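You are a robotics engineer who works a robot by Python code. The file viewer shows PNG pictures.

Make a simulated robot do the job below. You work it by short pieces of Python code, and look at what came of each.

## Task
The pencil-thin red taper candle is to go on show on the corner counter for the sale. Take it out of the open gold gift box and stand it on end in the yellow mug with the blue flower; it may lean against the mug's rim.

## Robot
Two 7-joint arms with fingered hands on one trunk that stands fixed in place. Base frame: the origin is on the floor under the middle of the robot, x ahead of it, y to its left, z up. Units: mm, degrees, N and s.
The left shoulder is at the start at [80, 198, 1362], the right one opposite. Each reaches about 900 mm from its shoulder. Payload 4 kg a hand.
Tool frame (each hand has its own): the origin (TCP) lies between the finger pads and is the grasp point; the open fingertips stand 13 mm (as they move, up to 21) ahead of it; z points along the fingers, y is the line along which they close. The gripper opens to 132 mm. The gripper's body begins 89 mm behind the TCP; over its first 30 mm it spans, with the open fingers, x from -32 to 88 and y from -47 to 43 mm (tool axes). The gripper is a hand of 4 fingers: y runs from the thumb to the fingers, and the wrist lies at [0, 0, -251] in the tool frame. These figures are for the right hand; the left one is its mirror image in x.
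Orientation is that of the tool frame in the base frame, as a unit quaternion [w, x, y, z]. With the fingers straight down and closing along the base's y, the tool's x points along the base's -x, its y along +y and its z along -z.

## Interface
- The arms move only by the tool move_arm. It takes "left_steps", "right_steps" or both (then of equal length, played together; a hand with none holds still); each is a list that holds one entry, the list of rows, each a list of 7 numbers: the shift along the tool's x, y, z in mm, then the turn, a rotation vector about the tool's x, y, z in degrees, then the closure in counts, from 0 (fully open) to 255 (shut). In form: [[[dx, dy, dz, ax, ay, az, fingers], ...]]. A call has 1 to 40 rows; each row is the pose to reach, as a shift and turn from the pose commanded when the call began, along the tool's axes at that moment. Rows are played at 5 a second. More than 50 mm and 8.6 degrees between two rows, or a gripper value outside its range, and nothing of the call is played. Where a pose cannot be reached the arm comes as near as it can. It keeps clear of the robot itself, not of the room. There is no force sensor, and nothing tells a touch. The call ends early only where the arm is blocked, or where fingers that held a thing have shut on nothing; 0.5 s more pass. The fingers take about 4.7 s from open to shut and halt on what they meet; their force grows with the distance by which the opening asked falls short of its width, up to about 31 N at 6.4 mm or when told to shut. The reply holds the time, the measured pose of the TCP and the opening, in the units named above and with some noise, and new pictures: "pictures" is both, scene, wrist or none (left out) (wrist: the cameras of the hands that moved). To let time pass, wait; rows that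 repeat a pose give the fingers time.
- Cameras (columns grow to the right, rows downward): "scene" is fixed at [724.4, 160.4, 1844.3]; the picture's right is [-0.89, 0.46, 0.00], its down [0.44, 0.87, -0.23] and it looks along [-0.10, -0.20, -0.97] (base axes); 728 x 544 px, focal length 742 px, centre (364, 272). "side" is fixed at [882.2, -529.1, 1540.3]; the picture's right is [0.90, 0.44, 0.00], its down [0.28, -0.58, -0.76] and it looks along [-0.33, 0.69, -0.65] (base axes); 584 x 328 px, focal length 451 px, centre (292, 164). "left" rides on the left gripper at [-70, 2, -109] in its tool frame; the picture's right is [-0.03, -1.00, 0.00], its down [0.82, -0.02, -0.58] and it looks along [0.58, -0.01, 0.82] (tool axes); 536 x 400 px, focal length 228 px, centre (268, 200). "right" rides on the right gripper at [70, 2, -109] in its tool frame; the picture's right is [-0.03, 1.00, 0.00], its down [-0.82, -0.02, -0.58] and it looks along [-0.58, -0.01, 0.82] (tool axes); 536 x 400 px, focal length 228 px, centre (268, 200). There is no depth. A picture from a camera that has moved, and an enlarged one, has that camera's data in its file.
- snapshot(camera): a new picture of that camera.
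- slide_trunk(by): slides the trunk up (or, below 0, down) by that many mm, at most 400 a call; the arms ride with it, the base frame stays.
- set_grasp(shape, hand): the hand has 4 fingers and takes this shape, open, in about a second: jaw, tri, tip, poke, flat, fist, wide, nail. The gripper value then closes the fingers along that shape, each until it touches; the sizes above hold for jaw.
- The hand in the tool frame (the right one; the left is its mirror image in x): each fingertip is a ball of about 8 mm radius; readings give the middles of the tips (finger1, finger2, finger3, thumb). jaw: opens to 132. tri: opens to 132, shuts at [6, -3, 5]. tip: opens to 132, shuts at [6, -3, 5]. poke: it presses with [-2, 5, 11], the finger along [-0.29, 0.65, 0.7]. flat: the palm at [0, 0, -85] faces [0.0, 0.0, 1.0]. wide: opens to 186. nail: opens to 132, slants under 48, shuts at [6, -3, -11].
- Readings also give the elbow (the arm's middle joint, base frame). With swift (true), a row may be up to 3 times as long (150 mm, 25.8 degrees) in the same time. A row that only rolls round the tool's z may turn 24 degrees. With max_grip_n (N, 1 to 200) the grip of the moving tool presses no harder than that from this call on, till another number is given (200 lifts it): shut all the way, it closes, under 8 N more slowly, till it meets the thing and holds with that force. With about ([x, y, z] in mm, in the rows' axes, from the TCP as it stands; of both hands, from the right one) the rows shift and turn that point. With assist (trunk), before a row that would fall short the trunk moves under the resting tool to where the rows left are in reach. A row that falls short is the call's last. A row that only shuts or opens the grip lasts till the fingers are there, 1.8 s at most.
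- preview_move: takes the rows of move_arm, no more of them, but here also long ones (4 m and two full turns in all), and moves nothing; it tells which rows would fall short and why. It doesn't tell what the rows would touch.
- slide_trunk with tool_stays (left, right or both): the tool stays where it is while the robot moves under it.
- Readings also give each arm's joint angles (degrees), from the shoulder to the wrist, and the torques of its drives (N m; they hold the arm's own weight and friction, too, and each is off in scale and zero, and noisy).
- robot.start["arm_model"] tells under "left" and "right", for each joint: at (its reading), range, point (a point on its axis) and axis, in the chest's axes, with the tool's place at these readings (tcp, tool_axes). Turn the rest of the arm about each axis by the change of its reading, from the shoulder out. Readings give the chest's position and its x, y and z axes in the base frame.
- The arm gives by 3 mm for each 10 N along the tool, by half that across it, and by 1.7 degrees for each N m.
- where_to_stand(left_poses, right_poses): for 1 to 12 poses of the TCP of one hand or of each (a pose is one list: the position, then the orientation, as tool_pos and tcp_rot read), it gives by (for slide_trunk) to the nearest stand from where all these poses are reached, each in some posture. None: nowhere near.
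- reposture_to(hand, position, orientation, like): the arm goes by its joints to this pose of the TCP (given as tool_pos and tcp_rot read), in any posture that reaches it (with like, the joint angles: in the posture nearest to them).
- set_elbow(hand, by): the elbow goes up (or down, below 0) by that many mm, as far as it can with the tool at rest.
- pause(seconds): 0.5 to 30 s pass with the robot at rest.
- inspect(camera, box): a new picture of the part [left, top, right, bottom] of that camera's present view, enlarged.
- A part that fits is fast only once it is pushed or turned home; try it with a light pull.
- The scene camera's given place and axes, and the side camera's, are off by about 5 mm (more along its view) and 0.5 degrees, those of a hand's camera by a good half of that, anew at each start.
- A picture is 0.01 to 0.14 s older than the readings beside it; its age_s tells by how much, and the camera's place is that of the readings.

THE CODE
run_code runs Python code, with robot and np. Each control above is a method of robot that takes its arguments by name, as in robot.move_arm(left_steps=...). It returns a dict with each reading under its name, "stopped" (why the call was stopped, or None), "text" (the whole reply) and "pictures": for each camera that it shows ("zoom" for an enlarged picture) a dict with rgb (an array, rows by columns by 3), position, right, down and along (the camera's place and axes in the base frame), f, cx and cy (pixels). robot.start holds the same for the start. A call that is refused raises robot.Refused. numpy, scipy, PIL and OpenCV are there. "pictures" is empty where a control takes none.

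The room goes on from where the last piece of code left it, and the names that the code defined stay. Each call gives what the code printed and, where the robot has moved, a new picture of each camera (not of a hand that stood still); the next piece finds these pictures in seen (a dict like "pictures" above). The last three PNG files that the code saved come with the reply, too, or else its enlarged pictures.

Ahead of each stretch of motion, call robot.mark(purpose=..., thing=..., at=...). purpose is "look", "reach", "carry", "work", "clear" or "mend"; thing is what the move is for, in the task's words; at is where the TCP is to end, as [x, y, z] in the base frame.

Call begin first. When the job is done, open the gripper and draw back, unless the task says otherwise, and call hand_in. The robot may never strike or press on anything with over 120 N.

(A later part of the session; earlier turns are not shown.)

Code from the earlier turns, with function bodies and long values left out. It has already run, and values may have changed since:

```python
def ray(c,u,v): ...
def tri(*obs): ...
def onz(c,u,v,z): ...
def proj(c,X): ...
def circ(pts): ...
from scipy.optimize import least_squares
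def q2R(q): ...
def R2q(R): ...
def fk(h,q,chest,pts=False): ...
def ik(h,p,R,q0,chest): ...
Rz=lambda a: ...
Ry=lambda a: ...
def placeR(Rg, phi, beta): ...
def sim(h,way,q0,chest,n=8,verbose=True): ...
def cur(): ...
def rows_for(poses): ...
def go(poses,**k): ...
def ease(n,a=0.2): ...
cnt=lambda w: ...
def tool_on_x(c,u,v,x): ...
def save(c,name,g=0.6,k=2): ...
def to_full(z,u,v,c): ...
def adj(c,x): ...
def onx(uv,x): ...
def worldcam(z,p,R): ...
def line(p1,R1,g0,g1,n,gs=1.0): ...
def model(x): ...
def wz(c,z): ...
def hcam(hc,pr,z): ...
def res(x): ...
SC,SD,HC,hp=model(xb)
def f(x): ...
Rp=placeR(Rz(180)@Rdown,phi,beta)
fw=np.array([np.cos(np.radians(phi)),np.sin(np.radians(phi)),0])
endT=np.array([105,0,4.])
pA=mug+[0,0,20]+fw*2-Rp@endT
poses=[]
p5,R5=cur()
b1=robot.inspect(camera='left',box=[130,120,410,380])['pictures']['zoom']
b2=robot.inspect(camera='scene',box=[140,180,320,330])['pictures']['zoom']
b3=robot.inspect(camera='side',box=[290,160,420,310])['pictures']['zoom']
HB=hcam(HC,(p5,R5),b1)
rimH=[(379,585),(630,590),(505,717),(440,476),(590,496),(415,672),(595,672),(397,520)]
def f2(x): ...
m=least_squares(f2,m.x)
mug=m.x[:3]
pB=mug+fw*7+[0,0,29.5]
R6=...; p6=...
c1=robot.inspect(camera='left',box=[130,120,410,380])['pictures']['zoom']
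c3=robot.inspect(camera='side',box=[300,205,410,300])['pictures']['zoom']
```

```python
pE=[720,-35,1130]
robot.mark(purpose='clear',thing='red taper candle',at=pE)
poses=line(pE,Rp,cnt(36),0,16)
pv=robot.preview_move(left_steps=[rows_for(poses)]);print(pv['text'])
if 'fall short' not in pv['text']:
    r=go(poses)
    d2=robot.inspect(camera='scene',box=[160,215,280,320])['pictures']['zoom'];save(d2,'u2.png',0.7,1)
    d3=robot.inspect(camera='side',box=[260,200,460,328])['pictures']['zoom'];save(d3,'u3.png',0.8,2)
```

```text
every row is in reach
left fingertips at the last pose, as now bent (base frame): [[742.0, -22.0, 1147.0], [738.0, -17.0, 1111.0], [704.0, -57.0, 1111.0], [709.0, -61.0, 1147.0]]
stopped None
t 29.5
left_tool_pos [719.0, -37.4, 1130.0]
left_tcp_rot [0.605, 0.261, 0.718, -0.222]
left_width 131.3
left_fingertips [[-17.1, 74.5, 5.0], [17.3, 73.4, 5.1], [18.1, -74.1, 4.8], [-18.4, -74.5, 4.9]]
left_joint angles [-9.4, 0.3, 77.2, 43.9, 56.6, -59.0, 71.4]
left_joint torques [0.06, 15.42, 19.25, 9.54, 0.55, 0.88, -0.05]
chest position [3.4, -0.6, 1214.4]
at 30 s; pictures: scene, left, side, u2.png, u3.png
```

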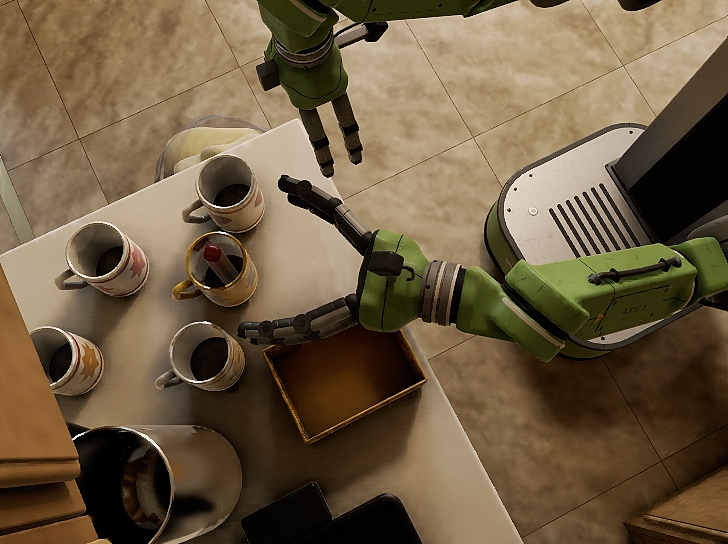

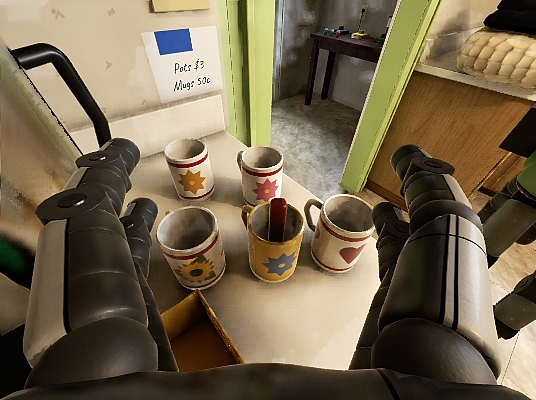

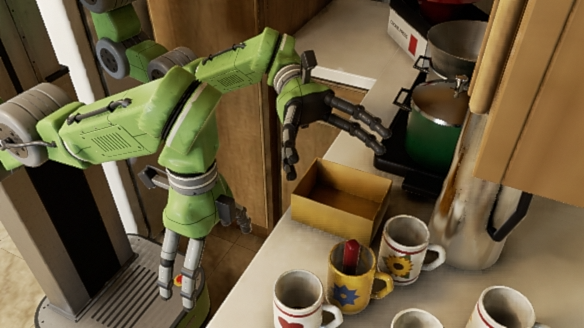

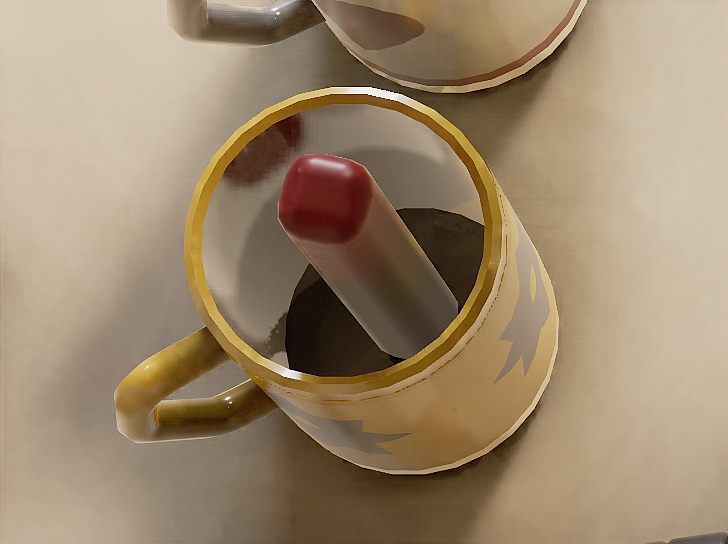

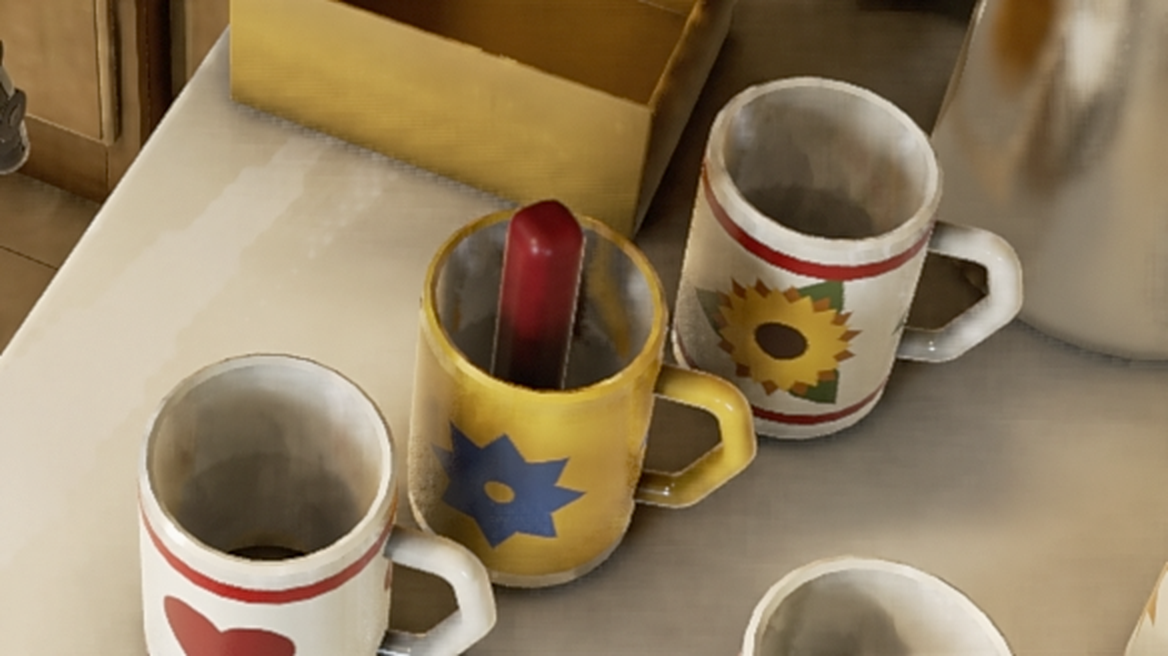

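```python
import time;time.sleep(2)
e2=robot.inspect(camera='scene',box=[160,215,280,320])['pictures']['zoom']
def redc(z):
    a=z['rgb'].astype(int)[145:250,270:385];m=(a[...,0]>2.2*a[...,1])&(a[...,0]>50);y,x=np.nonzero(m);return x.mean()+270,y.mean()+145
print(redc(d2),redc(e2))
print('top',tri((wz(SC,d2),324,196),(wz(SD,d3),546/2,222/2)))
```

```text
(np.float64(322.4047515257193), np.float64(194.11377506538798)) (np.float64(322.4708324229845), np.float64(194.08914135896876))
top (array([ 776.3, -106.3, 1030.1]), [0.1, 0.1])
at 30 s; pictures: 073_zoom.png
```

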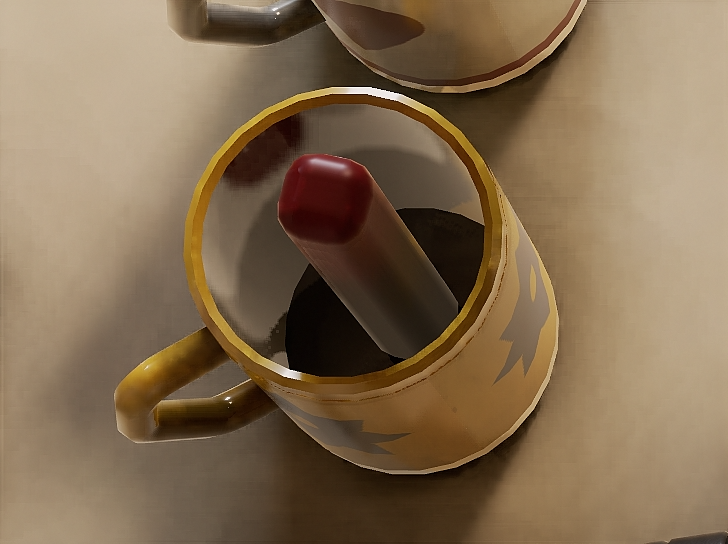

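Request:
hand_in()

```text
Handed in.
```

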